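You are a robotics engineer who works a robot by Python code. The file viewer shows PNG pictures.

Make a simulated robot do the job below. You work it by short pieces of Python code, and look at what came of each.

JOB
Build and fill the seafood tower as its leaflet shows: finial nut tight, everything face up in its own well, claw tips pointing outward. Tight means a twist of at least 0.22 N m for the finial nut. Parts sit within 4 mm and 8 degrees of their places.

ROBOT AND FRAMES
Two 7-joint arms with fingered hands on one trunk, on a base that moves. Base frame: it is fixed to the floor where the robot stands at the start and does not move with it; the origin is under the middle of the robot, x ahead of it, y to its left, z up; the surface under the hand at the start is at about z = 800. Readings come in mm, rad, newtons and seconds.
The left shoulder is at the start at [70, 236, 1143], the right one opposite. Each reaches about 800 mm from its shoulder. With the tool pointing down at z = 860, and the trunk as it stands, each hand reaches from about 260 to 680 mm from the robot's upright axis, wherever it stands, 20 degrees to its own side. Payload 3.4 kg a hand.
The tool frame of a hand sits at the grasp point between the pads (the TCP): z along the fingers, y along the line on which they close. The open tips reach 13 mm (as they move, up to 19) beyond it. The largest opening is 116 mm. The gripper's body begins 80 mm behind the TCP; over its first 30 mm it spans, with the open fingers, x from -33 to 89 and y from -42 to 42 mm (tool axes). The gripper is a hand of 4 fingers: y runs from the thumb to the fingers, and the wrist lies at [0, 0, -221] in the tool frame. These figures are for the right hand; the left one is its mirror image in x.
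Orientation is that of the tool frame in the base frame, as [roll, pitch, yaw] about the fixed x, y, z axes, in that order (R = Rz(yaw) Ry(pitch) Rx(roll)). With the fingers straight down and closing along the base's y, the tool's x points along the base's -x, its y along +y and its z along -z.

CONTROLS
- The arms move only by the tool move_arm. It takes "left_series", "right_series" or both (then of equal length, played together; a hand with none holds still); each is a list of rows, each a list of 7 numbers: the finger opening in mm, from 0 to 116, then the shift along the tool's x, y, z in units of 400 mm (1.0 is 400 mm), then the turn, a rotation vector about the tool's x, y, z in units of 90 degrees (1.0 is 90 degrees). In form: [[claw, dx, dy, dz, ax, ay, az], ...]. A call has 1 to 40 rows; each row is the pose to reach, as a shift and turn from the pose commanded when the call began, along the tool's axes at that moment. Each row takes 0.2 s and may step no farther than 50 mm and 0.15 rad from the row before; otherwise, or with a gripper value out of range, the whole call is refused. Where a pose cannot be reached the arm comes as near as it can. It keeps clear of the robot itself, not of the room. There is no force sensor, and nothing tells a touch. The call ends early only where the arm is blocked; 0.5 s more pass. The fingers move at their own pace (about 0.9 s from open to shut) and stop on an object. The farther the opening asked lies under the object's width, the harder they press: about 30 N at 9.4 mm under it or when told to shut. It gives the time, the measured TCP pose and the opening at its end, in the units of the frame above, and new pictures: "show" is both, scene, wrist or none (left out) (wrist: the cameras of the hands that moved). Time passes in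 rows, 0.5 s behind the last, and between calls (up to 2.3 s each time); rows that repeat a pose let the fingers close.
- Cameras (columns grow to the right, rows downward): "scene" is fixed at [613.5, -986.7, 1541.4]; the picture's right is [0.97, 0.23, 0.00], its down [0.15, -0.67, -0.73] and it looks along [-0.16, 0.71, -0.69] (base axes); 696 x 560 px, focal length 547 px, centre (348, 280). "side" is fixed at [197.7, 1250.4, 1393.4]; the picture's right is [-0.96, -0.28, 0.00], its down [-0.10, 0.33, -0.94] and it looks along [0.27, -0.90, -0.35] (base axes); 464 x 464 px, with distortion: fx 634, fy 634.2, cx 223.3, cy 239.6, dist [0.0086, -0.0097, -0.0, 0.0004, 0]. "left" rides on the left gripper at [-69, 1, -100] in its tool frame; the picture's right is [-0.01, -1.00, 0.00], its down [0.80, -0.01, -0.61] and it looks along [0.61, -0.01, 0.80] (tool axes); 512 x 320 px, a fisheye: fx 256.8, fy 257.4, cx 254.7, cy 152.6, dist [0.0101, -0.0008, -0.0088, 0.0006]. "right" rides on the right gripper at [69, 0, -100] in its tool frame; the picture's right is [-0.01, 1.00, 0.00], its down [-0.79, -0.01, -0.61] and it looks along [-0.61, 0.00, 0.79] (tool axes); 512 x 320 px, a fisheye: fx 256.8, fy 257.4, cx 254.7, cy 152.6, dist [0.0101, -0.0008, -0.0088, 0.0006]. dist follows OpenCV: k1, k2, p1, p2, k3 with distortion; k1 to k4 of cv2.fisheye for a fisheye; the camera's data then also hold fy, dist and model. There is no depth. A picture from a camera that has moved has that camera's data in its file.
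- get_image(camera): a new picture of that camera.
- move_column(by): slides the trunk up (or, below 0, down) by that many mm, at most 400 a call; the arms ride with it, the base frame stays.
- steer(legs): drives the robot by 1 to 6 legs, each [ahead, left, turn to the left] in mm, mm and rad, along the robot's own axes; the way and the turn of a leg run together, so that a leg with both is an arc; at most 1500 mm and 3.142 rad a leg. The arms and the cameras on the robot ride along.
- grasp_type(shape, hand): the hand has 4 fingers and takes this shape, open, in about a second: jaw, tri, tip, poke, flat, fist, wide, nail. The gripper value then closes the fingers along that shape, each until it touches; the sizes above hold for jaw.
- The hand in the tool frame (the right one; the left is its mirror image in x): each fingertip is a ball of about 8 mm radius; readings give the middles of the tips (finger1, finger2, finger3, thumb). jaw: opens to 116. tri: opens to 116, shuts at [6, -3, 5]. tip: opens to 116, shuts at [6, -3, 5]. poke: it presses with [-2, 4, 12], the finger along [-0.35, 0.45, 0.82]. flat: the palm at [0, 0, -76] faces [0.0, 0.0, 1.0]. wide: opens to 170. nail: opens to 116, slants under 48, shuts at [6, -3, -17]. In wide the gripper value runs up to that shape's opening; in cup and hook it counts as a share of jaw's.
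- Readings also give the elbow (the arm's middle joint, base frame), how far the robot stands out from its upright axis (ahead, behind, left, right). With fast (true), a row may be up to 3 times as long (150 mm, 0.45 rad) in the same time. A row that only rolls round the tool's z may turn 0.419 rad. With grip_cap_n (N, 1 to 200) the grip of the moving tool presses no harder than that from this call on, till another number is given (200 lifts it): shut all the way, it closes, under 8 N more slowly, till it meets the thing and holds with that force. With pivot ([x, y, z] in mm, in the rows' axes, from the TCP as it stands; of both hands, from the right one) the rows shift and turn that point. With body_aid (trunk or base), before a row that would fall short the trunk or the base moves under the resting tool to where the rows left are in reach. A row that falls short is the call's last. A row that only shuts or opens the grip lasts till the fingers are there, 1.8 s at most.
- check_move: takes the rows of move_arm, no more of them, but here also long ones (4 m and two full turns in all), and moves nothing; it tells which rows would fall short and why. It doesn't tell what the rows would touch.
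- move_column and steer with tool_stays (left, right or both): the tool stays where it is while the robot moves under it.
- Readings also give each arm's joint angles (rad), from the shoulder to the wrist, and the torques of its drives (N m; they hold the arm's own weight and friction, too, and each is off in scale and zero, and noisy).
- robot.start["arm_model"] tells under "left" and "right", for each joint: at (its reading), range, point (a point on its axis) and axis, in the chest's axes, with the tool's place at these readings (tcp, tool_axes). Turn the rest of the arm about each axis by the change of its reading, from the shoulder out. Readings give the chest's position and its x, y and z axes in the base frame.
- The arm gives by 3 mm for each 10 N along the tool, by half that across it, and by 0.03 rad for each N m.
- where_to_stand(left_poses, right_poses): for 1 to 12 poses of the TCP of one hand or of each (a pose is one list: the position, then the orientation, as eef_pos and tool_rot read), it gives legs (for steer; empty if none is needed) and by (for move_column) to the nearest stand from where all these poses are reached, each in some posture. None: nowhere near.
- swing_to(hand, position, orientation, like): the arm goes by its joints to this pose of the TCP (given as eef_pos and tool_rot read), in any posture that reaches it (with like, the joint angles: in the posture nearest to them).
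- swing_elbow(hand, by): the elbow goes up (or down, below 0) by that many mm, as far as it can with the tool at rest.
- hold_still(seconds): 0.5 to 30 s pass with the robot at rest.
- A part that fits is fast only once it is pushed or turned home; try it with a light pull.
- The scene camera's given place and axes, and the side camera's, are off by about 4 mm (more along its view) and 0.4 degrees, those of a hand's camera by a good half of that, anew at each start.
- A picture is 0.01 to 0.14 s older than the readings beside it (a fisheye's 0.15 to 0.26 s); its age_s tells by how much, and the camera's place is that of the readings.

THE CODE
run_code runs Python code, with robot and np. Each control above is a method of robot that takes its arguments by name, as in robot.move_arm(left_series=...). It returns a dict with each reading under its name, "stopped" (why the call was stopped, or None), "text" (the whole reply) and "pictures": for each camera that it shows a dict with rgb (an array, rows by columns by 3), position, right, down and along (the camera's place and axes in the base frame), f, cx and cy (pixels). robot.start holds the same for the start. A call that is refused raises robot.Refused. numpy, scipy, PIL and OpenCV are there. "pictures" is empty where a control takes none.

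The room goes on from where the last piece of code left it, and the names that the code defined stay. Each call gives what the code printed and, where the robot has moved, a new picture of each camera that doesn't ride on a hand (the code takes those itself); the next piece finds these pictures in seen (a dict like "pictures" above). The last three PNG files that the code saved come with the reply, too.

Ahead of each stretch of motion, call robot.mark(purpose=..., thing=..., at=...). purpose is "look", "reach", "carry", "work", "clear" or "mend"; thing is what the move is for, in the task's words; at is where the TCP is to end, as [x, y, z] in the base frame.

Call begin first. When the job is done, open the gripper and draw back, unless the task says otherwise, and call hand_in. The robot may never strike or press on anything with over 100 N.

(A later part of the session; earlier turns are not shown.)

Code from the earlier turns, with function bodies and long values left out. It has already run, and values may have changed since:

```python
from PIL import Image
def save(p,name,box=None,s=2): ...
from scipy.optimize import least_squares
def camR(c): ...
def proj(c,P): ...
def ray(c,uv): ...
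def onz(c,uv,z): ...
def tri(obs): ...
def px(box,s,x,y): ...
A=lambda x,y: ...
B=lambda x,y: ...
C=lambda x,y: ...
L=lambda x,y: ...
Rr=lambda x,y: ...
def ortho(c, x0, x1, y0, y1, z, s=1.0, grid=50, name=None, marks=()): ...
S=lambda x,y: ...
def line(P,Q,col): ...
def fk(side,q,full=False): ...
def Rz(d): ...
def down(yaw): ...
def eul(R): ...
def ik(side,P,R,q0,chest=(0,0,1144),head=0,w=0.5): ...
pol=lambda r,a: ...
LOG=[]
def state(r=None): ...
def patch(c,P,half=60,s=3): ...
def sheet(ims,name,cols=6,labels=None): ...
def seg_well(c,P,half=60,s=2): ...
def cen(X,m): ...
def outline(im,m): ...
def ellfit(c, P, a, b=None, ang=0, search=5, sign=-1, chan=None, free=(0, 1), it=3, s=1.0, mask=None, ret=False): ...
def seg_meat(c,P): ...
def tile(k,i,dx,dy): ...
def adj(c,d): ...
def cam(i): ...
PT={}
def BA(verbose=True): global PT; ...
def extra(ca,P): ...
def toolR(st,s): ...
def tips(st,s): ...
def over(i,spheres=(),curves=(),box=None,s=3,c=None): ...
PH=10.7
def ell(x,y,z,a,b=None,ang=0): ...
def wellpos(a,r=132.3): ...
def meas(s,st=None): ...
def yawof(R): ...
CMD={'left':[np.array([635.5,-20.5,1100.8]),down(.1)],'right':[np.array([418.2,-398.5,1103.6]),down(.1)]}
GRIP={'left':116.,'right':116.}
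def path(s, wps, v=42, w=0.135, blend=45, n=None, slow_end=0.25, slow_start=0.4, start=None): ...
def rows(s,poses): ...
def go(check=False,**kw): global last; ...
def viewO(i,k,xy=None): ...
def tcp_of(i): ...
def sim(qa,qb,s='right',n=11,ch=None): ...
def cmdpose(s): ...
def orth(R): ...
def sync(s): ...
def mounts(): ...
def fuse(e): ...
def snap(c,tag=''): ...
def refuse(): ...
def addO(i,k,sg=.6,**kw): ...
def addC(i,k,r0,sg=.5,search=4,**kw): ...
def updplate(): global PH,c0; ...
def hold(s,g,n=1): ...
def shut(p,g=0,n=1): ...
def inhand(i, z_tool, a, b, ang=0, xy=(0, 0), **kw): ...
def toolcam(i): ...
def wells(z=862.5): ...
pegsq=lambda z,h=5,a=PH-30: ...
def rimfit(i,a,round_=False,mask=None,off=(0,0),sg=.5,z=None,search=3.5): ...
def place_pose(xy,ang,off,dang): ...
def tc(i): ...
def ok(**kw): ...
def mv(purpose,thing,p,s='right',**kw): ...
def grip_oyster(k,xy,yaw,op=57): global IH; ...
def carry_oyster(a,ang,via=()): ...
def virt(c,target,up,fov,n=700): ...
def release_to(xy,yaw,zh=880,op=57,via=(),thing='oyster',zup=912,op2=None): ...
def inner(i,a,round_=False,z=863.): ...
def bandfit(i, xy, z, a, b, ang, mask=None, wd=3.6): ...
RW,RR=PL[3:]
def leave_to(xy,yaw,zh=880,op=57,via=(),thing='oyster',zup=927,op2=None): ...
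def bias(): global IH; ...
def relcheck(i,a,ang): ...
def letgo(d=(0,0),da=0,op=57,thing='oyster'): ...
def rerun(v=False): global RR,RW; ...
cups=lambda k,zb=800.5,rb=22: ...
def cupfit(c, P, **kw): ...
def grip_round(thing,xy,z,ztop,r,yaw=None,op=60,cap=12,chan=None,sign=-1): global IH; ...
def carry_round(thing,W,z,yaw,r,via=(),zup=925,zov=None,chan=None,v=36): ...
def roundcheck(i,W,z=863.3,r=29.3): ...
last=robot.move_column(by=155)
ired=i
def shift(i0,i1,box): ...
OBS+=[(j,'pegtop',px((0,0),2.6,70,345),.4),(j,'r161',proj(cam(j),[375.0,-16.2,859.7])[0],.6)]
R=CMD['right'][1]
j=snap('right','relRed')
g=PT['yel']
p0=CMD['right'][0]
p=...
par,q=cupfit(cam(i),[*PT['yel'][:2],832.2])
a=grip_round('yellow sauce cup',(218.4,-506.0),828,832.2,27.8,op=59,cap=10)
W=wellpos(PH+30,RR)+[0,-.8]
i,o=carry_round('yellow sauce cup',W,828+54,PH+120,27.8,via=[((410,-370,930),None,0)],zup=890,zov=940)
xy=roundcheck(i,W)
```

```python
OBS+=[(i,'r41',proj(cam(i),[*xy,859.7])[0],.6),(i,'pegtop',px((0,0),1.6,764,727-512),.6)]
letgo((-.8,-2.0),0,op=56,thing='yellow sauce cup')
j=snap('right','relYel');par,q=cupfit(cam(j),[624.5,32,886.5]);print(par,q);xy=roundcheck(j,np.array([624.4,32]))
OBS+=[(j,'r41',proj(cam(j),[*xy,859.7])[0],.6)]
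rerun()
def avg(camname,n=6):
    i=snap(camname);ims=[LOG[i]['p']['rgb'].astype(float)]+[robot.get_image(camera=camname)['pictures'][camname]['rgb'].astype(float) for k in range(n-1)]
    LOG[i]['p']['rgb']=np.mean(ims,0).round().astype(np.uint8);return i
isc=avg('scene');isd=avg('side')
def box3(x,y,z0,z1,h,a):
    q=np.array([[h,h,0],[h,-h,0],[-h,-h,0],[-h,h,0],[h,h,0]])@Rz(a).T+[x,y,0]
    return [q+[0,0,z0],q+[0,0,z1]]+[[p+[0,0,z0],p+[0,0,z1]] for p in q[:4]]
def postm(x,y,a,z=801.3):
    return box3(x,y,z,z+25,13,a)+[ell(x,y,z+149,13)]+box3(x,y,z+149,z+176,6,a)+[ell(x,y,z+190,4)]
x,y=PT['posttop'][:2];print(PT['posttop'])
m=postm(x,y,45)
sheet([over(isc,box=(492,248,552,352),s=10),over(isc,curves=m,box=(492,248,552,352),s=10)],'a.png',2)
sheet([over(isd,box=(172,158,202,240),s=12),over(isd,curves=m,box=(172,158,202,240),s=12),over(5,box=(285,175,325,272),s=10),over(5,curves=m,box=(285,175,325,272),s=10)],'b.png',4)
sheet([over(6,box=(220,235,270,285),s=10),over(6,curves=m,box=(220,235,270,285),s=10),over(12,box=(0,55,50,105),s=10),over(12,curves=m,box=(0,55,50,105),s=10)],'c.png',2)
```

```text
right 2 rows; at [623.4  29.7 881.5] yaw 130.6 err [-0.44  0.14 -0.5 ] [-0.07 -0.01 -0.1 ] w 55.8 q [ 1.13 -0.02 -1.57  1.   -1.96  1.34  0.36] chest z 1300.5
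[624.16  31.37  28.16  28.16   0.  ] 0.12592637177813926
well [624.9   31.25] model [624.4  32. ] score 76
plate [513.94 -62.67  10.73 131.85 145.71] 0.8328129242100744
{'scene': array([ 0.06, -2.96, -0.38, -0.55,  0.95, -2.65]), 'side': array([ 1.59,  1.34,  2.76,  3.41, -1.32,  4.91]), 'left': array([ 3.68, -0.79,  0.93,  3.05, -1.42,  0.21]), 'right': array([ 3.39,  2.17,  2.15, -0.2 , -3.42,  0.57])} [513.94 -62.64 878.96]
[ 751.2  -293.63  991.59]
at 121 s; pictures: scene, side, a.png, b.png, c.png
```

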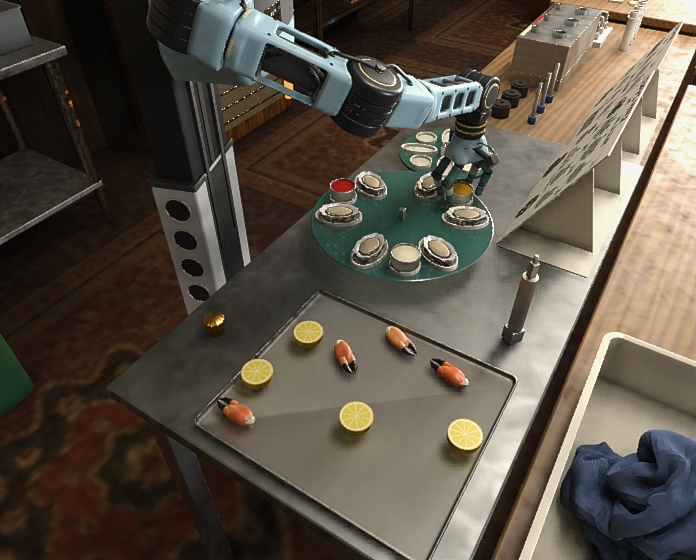

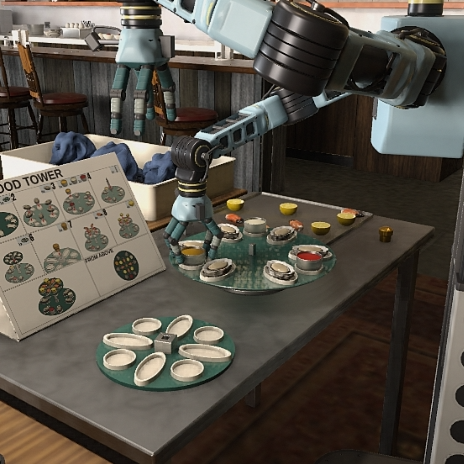

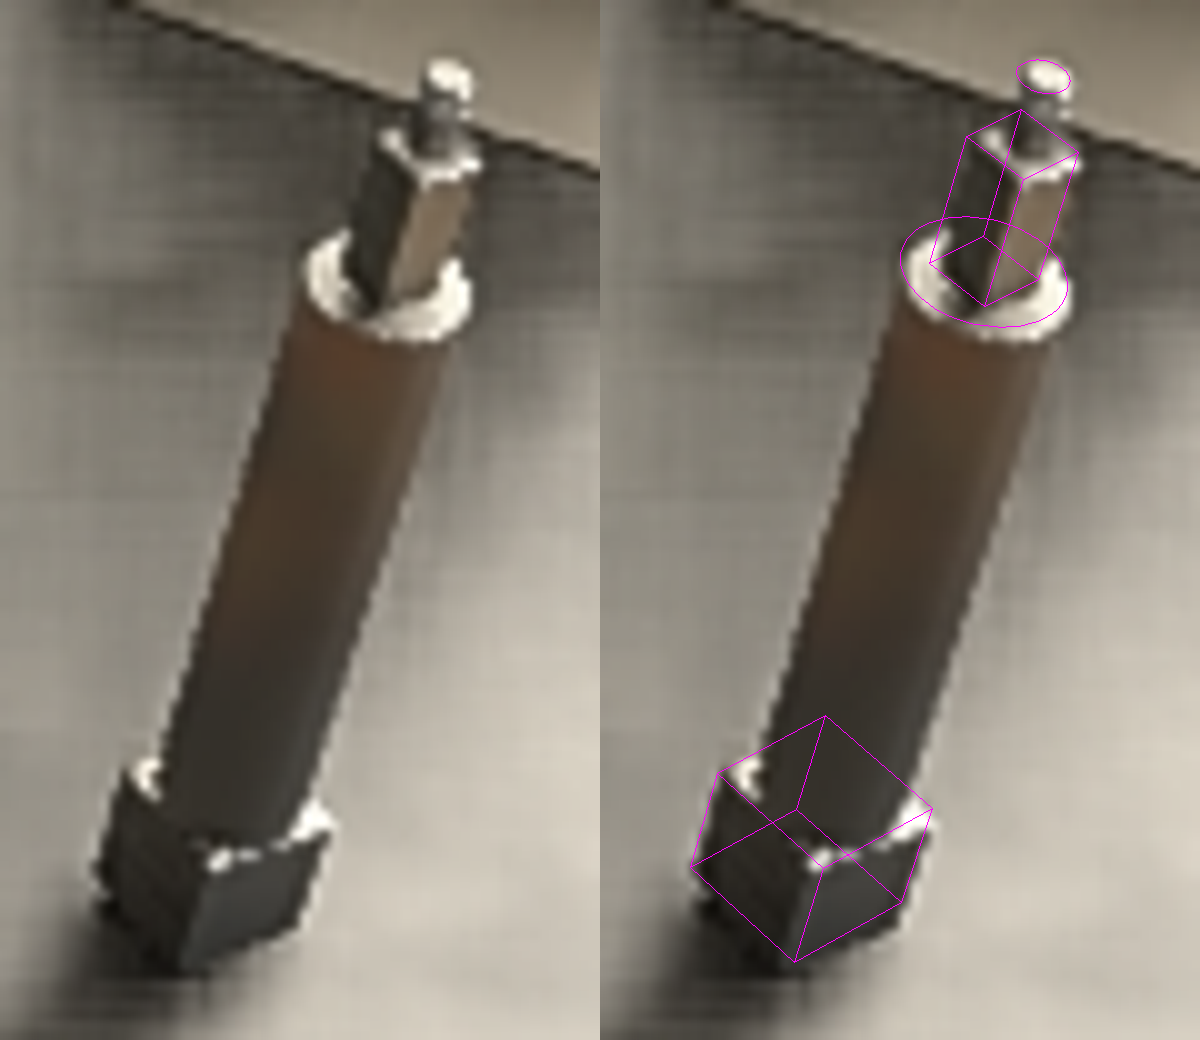

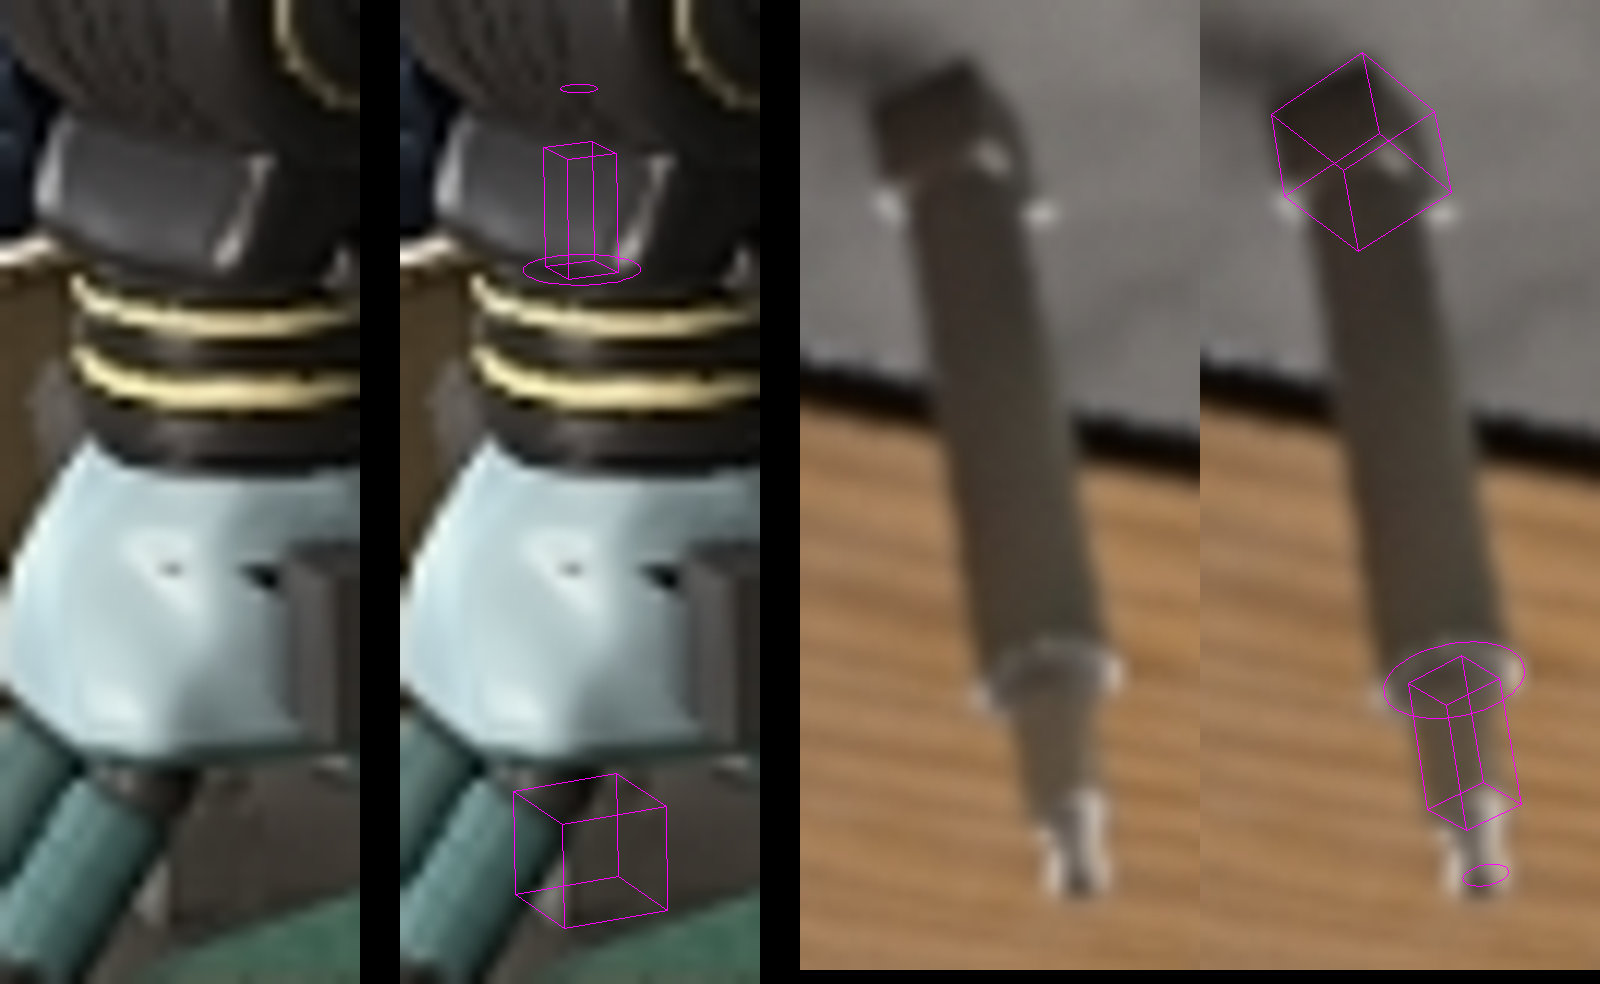

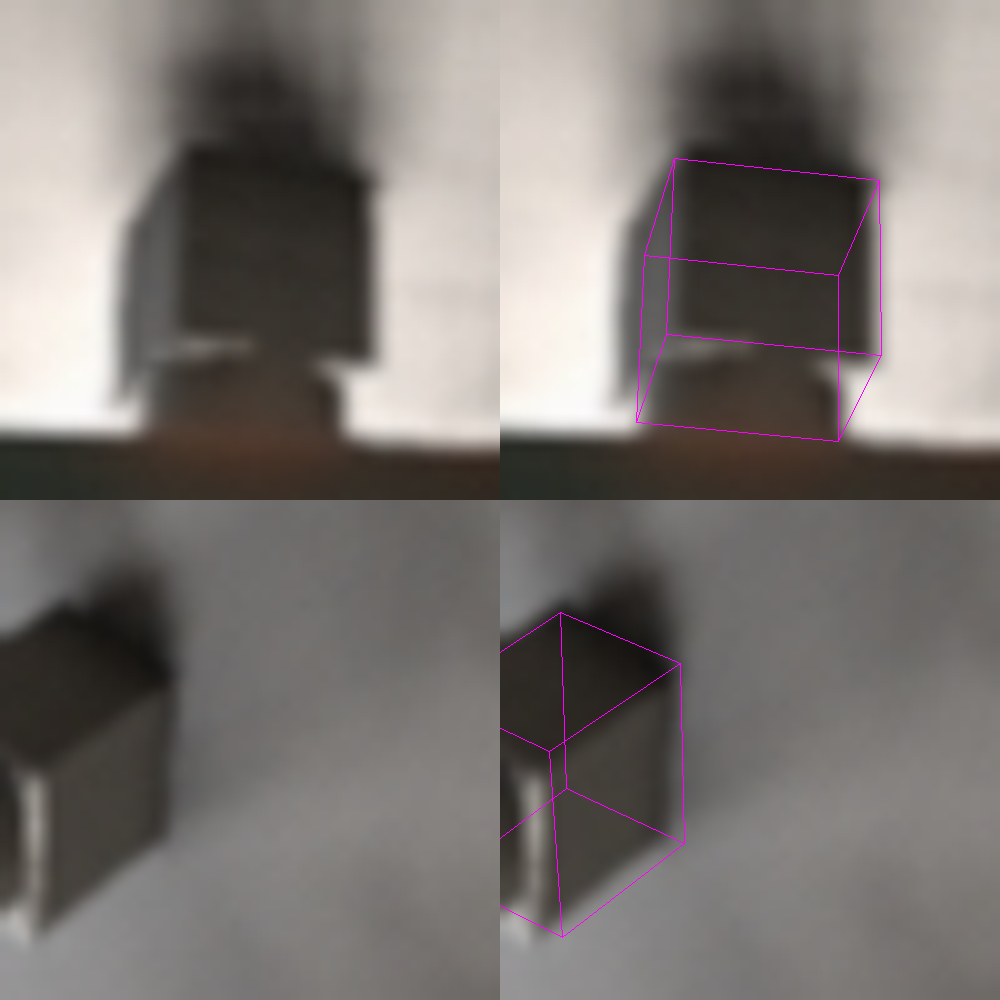

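```python
def corner(x,k,top):
    a=np.radians(x[2]+45+90*k);return np.array([x[0]+x[3]*2**.5*np.cos(a),x[1]+x[3]*2**.5*np.sin(a),x[5] if top else x[4]])
pk=[(6,px((220,235),10,*p),t) for p,t in [((187,148),0),((372,182),0),((180,345),1),((374,365),1),((121,402),1),((125,230),0)]]
pk+=[(12,px((0,55),10,*p),t) for p,t in [((65,107),0),((172,180),0),((168,338),0),((35,272),1),((35,440),1)]]
pk+=[(isc,px((492,248),10,*p),t) for p,t in [((128,765),1),((213,865),1),((333,822),1),((182,972),0),((300,922),0)]]
x0=np.array([751.2,-293.6,42,13,801,826])
ks=[np.argmin([np.linalg.norm(proj(cam(i),corner(x0,k,t))[0]-uv) for k in range(4)]) for i,uv,t in pk]
s=least_squares(lambda x:np.concatenate([proj(cam(i),corner(x,k,t))[0]-uv for (i,uv,t),k in zip(pk,ks)]),x0);print(s.x,s.fun.round(1))
PF=s.x
m=postm(*PF[:3],z=PF[4])
sheet([over(1,box=(172,158,202,240),s=12),over(1,curves=m,box=(172,158,202,240),s=12),over(isc,curves=m,box=(492,248,552,352),s=9.5)],'b.png',3)
# the nut and the hub
nut=lambda x,y,z=801:[ell(x,y,z,14),ell(x,y,z+20,14),ell(x,y,z+20,17.5),ell(x,y,z+33,17.5),ell(x,y,z+41,1)]
print(tri([(cam(0),px((140,270),3,224,140)),(cam(1),px((335,200),8,408,817)-[0,75]),(cam(ired),px((0,0),2.5,990,75))]))
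sheet([over(ired,box=(340,0,430,75),s=7),over(ired+1,box=(370,0,480,100),s=6),over(isc,box=(195,300,235,345),s=12),over(isd,box=(370,215,402,250),s=16)],'a.png',2)
sheet([over(7,box=(245,15,305,70),s=10),over(isd,box=(145,322,185,362),s=14),over(4,box=(52,62,92,102),s=14),over(0,box=(432,135,462,165),s=18)],'c.png',2)
```

```text
[ 752.16 -295.17   35.58   12.27  800.58  827.21] [-0.1  0.1 -0.2  0.3 -0.2 -0.8 -0.2  0.5 -0.4  1.4  0.2  0.6  0.4 -0.5  0.9 -0.2 -0.2 -0.3  0.8  0.   0.1 -0.5  0.3  0.2  0.  -0.1 -0.1  0.1  0.1 -0.8 -0.1
  0.1]
(array([ 234.1, -399.5,  838.8]), [[-0.9, 0.7], [-1.0, -0.6], [-0.1, 0.3]])
at 121 s; pictures: b.png, a.png, c.png
```

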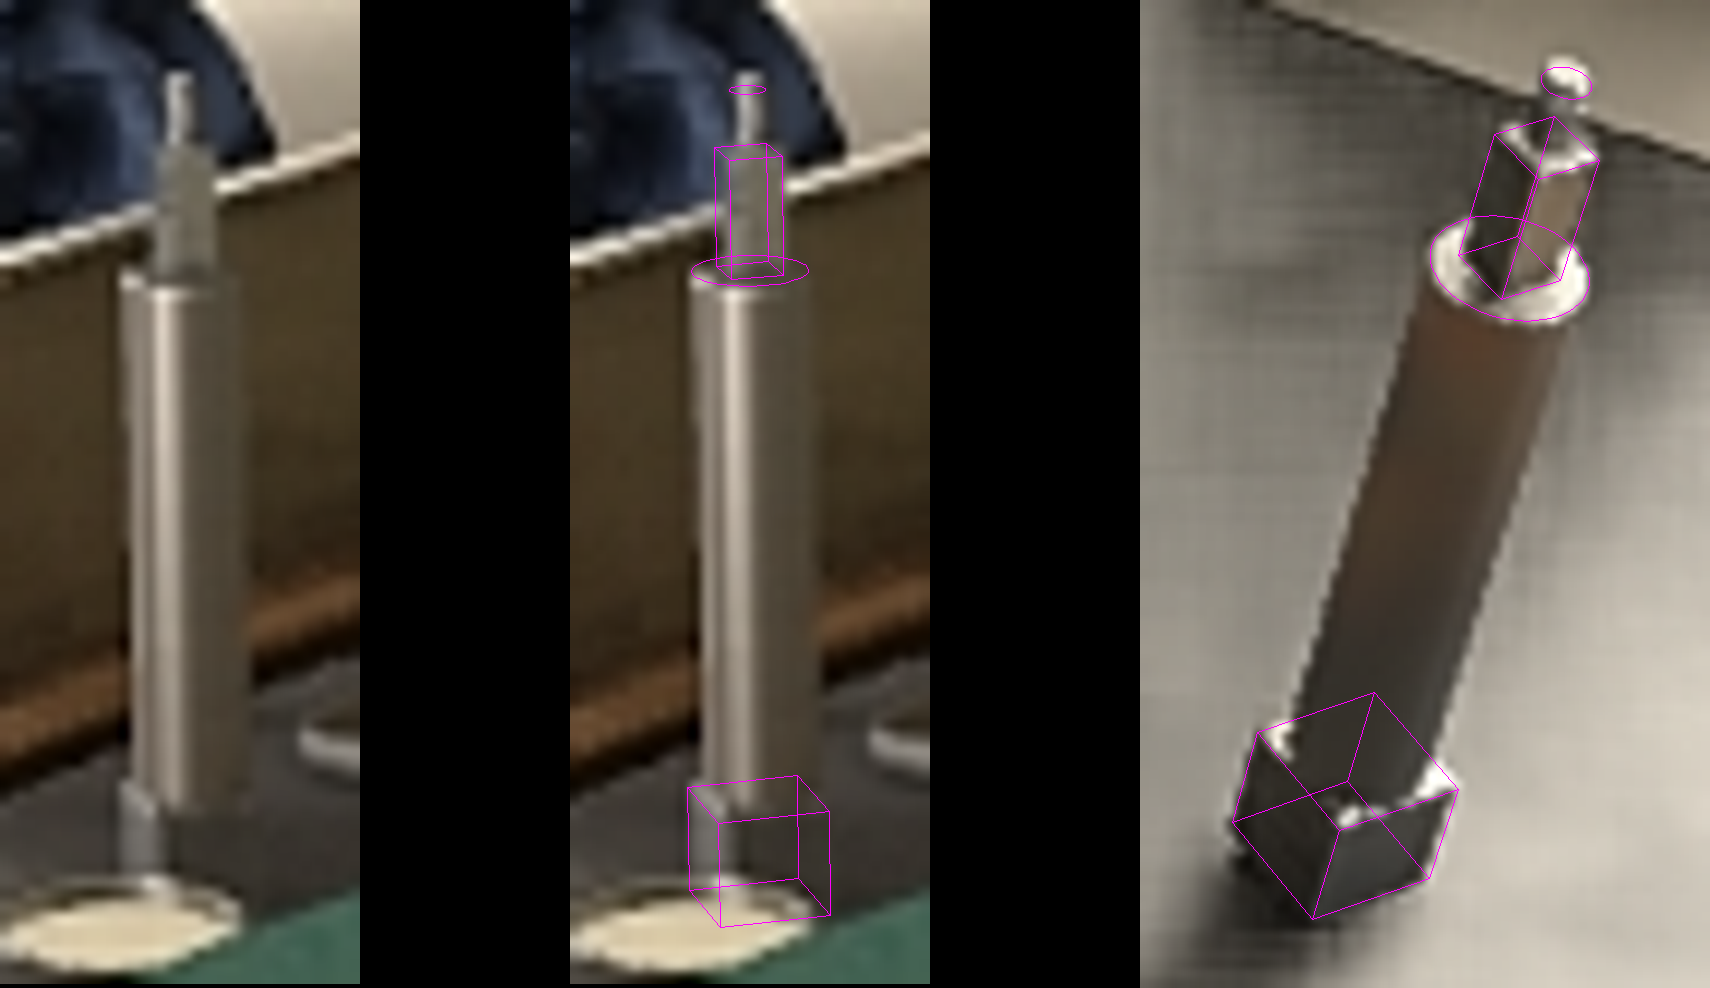

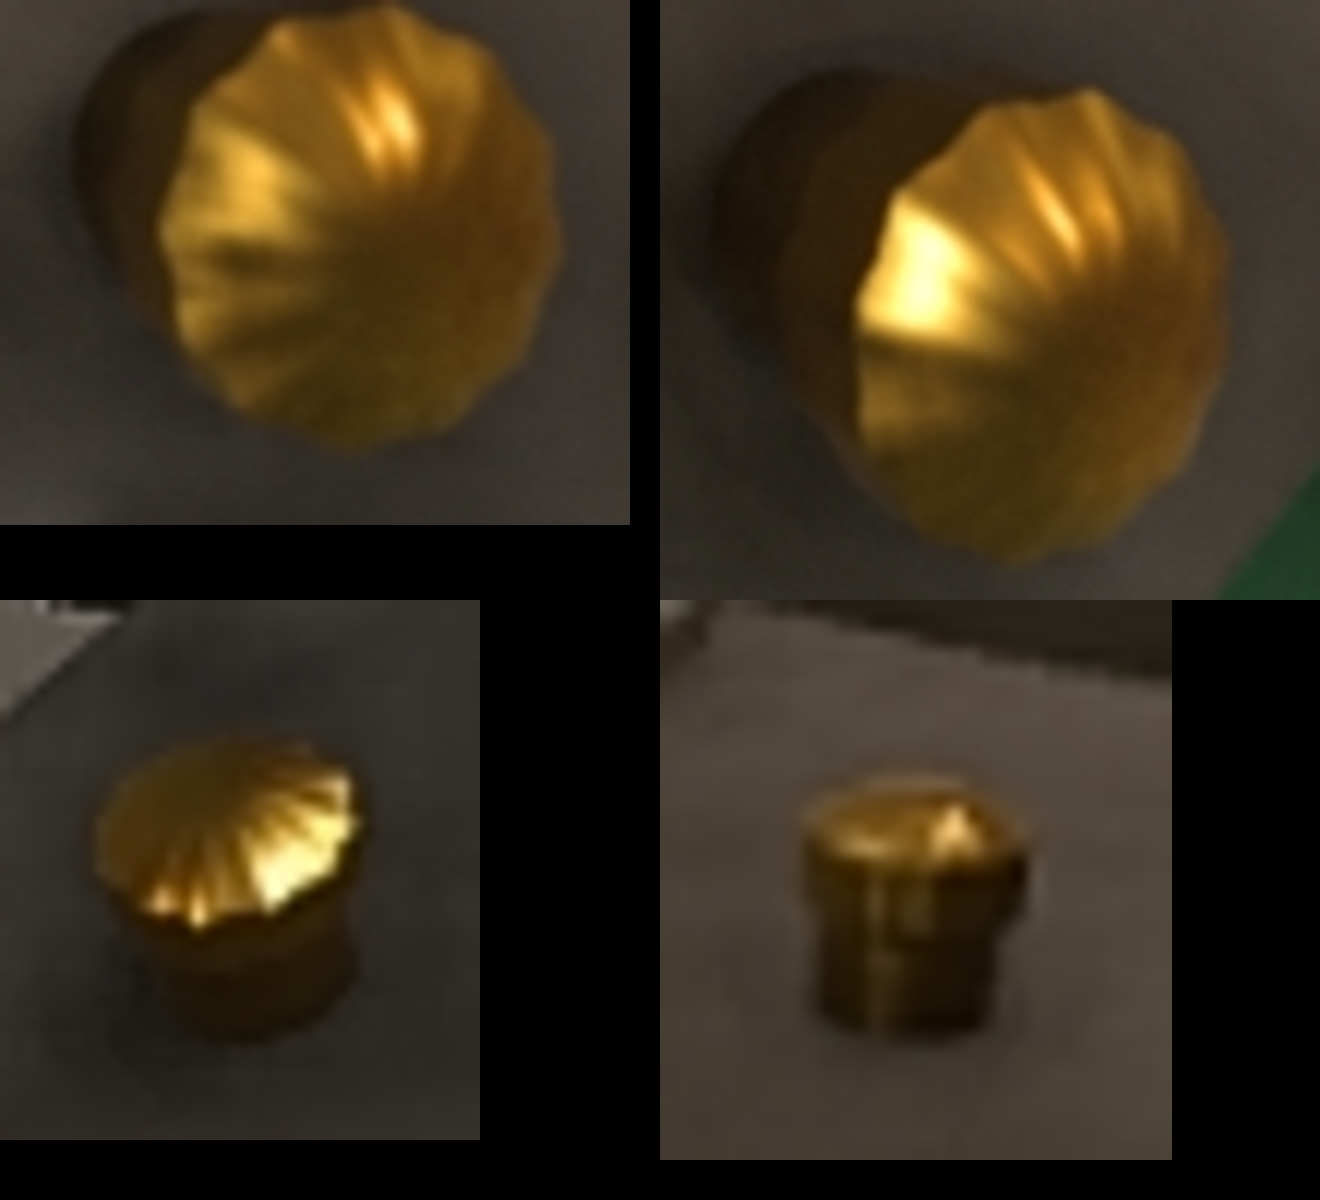

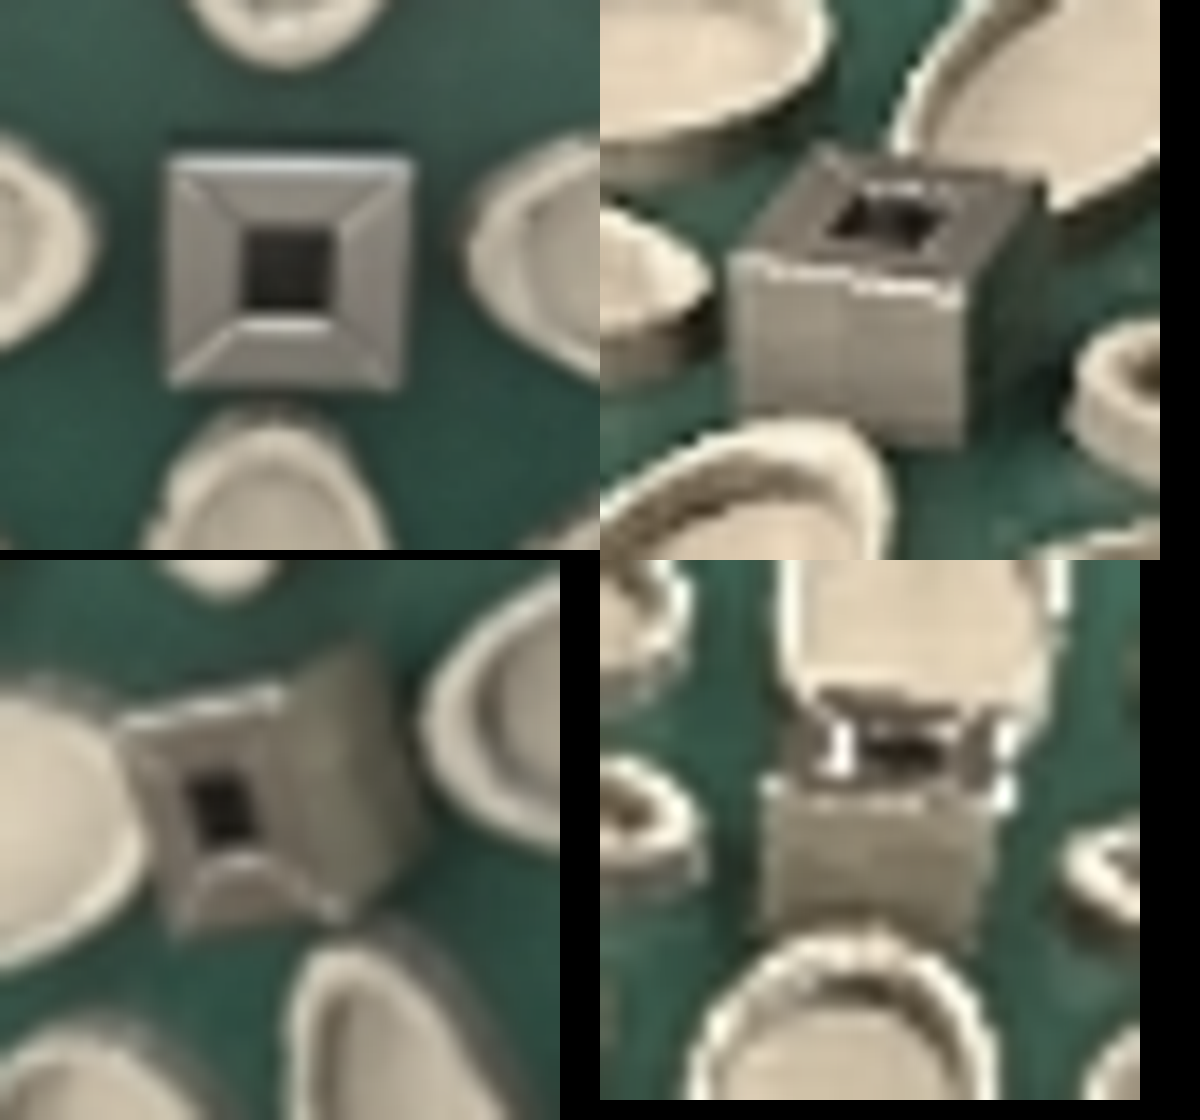

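```python
p0=CMD['right'][0]
p=path('right',[((p0[0],p0[1],935),None,56),((700,-180,1030),down(127),90),((752,-295,1025),down(126),116)],blend=45)
mv('reach','post',p)
last=robot.grasp_type(shape='tri',hand='right');GRIP['right']=116.
print(last['right_fingertips'],last['right_grip_width'],last['right_eef_pos'])
i=snap('right','hoverPost');ihp=i
Image.fromarray(over(i,[(q,8) for q in tips(last,'right')],curves=postm(*PF[:3],z=PF[4]),s=2.6)).save('a.png')
sheet([over(i,box=(210,40,300,200),s=6),over(i,curves=postm(*PF[:3],z=PF[4]),box=(210,40,300,200),s=6)],'b.png',2)
```

```text
right 13 rows; at [ 751.2 -295.9 1023.8] yaw 125.9 err [-0.8 -0.9 -1.2] [-0.11 -0.04 -0.14] w 114.4 q [ 1.39  0.56 -1.38  0.91 -1.75  1.54 -0.28] chest z 1300.3
[[18.4, 67.7, 4.2], [-19.0, 65.9, 3.7], [-19.4, -66.2, 3.7], [18.0, -66.0, 4.1]] 114.4 [751.1, -295.9, 1023.8]
at 125 s; pictures: scene, side, a.png, b.png
```

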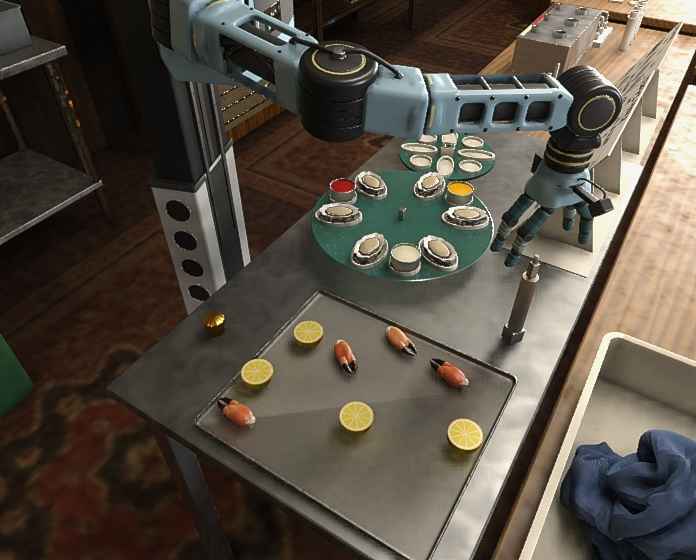

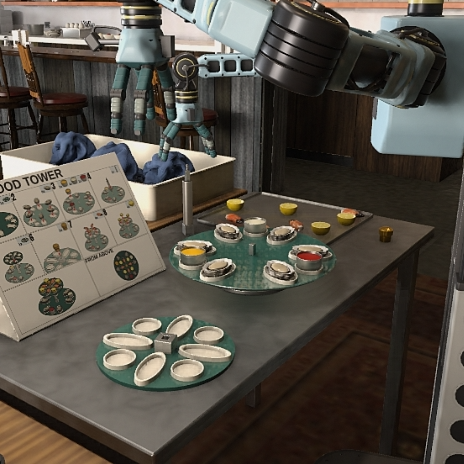

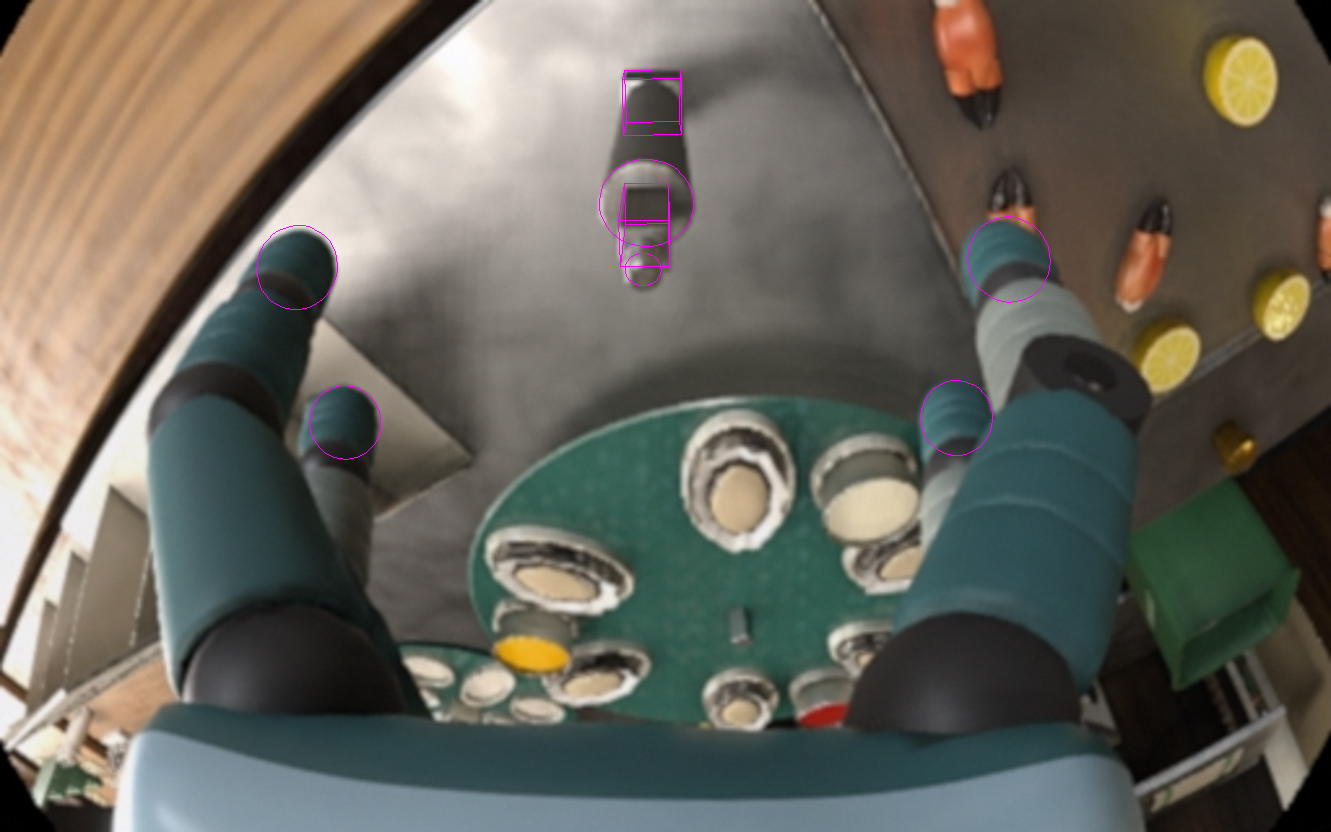

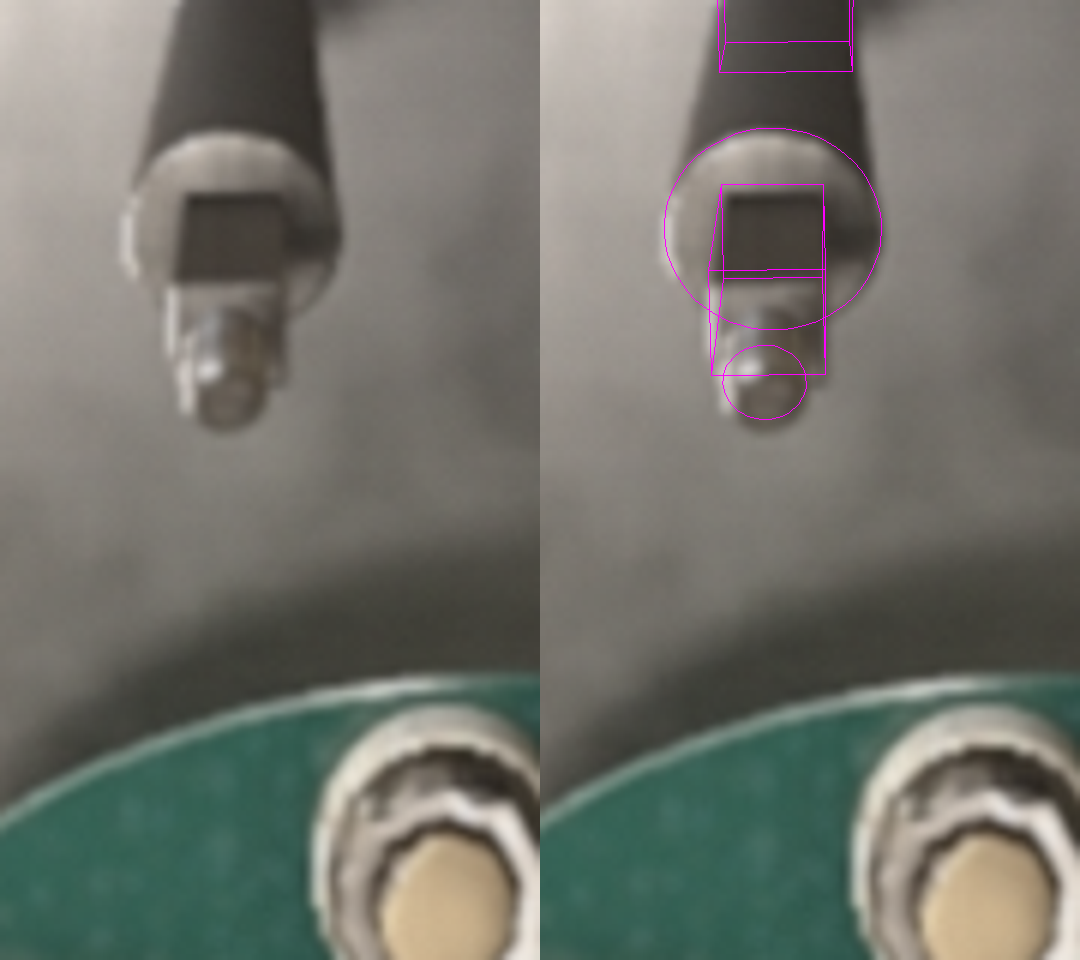

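```python
mv('reach','post',path('right',[((752,-294.5,995),None,48)],v=14))
print(last['right_fingertips'],last['right_grip_width'])
i=snap('right','post2')
Image.fromarray(over(i,[(q,8) for q in tips(last,'right')],curves=postm(*PF[:3],z=PF[4]),s=2.6)).save('a.png')
```

```text
right 5 rows; at [ 751.8 -294.7  994.4] yaw 125.9 err [-0.2 -0.2 -0.6] [-0.18  0.05 -0.14] w 48.8 q [ 1.34  0.54 -1.4   0.88 -1.76  1.48 -0.29] chest z 1300.3
[[18.9, 34.1, 4.7], [-19.2, 33.7, 4.4], [-18.8, -33.0, 4.7], [17.7, -31.9, 4.2]] 48.8
at 127 s; pictures: scene, side, a.png
```

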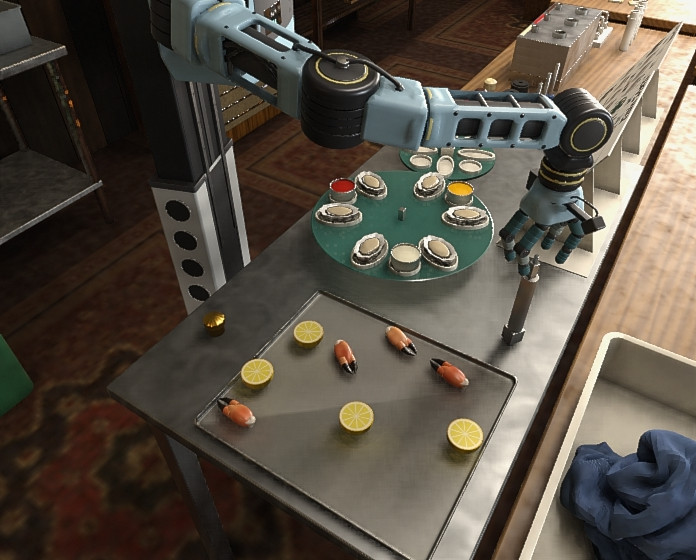

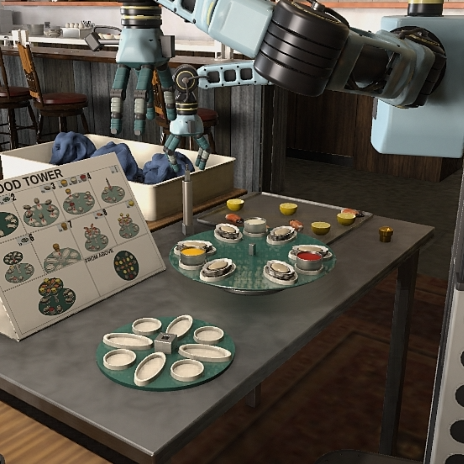

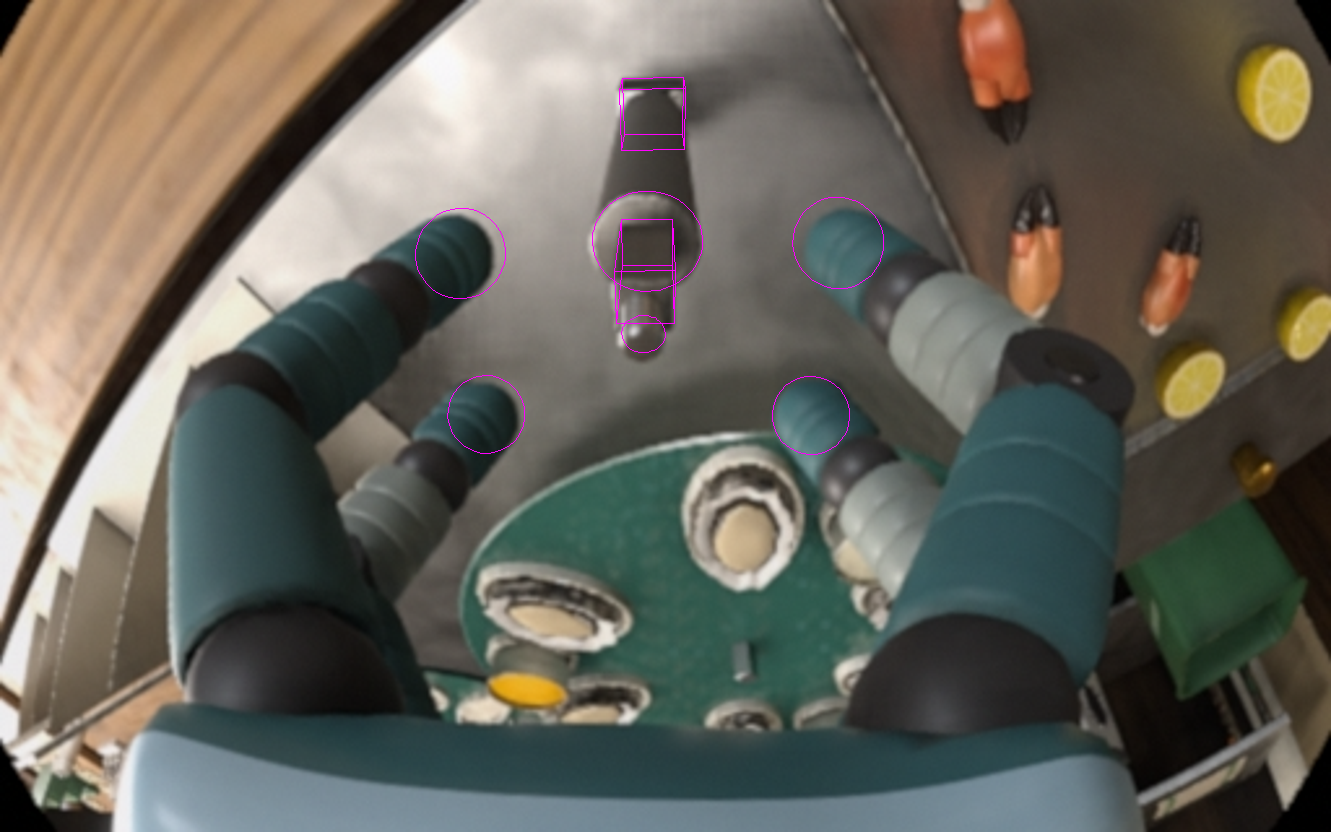

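```python
for k in (ihp,i):
    print(ellfit(cam(k),(752.2,-295.2,949.6),13,search=2,free=(0,1,2),mask=lambda t:abs((t-126)%360-180)<85),tc(k))
def postm(x,y,a,z=800.6):
    return box3(x,y,z,z+26.5,12.3,a)+[ell(x,y,z+149,13)]+box3(x,y,z+149,z+176.5,5.9,a)+[ell(x,y,z+192.5,4)]
sheet([over(i,box=(215,20,285,150),s=8),over(i,curves=postm(752.2,-294.5,35.6),box=(215,20,285,150),s=8)],'b.png',2)
T=np.array([752.2,-294.5])-19*np.array([np.cos(np.radians(125.6)),np.sin(np.radians(125.6))]);print(T)
print(ok(right=path('right',[((*T,985),down(125.6),36),((*T,964),None,36)],v=14,blend=8)))
```

```text
(array([ 752.57, -294.86,   12.56,   12.56,    0.  ]), np.float64(0.16801409061571915)) [ 751.64 -295.88 1023.92]
(array([ 752.91, -294.51,   12.62,   12.62,    0.  ]), np.float64(0.18271286719393467)) [ 751.51 -294.34  994.58]
[ 763.26 -309.95]
True
at 127 s; pictures: scene, side, b.png
```

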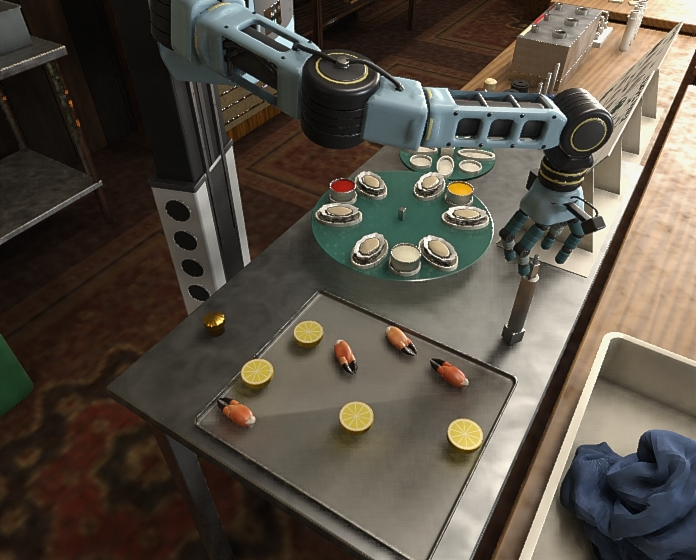

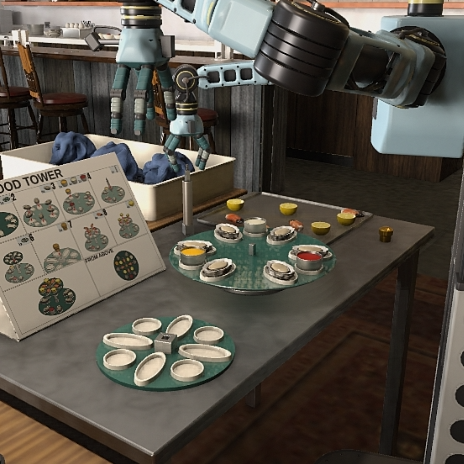

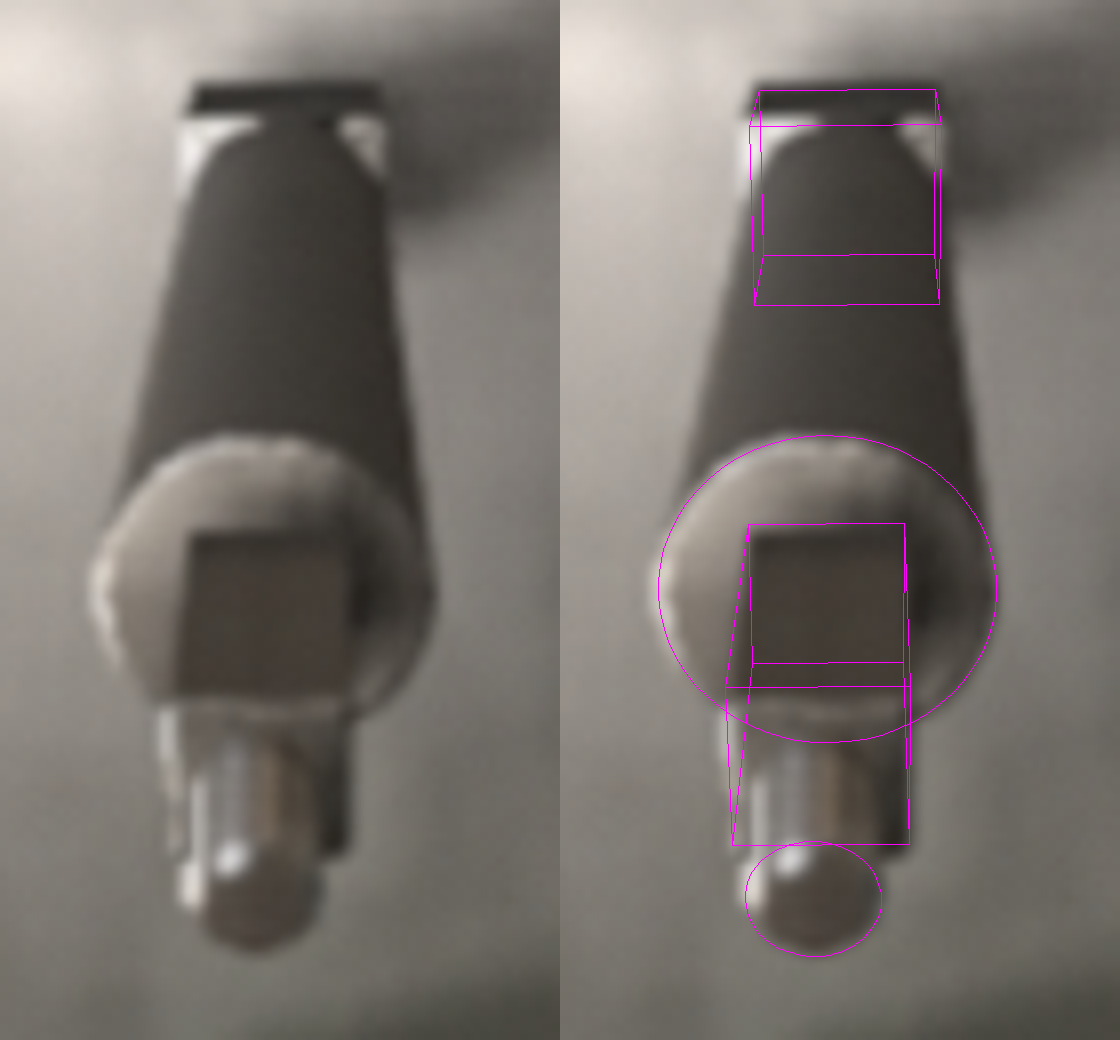

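```python
T=np.array([752.2,-294.3])-19*np.array([np.cos(np.radians(125.6)),np.sin(np.radians(125.6))])
mv('reach','post',path('right',[((*T,985),down(125.6),34),((*T,965),None,30)],v=14,blend=8))
print(last['right_fingertips'])
i=snap('right','post3');print(tc(i),ellfit(cam(i),(752.2,-294.5,949.6),13,search=2,free=(0,1,2),mask=lambda t:abs((t-126)%360-180)<70))
sp=[(q,7) for q in tips(last,'right')]
sheet([over(i,box=(185,35,315,215),s=6),over(i,sp,curves=postm(752.2,-294.3,35.6),box=(185,35,315,215),s=6)],'b.png',2)
```

```text
right 6 rows; at [ 763.3 -309.3  962.9] yaw 125.9 err [ 0.04  0.45 -2.1 ] [-0.11 -0.04  0.26] w 30.2 q [ 1.31  0.45 -1.4   0.66 -1.76  1.42 -0.42] chest z 1300.3
[[19.0, 23.2, 5.3], [-19.4, 22.9, 5.3], [-19.1, -22.7, 4.7], [18.0, -23.4, 5.4]]
[ 763.2  -309.67  963.63] (array([ 751.72, -295.42,   14.24,   14.24,    0.  ]), np.float64(0.17317486382196914))
at 128 s; pictures: scene, side, b.png
```

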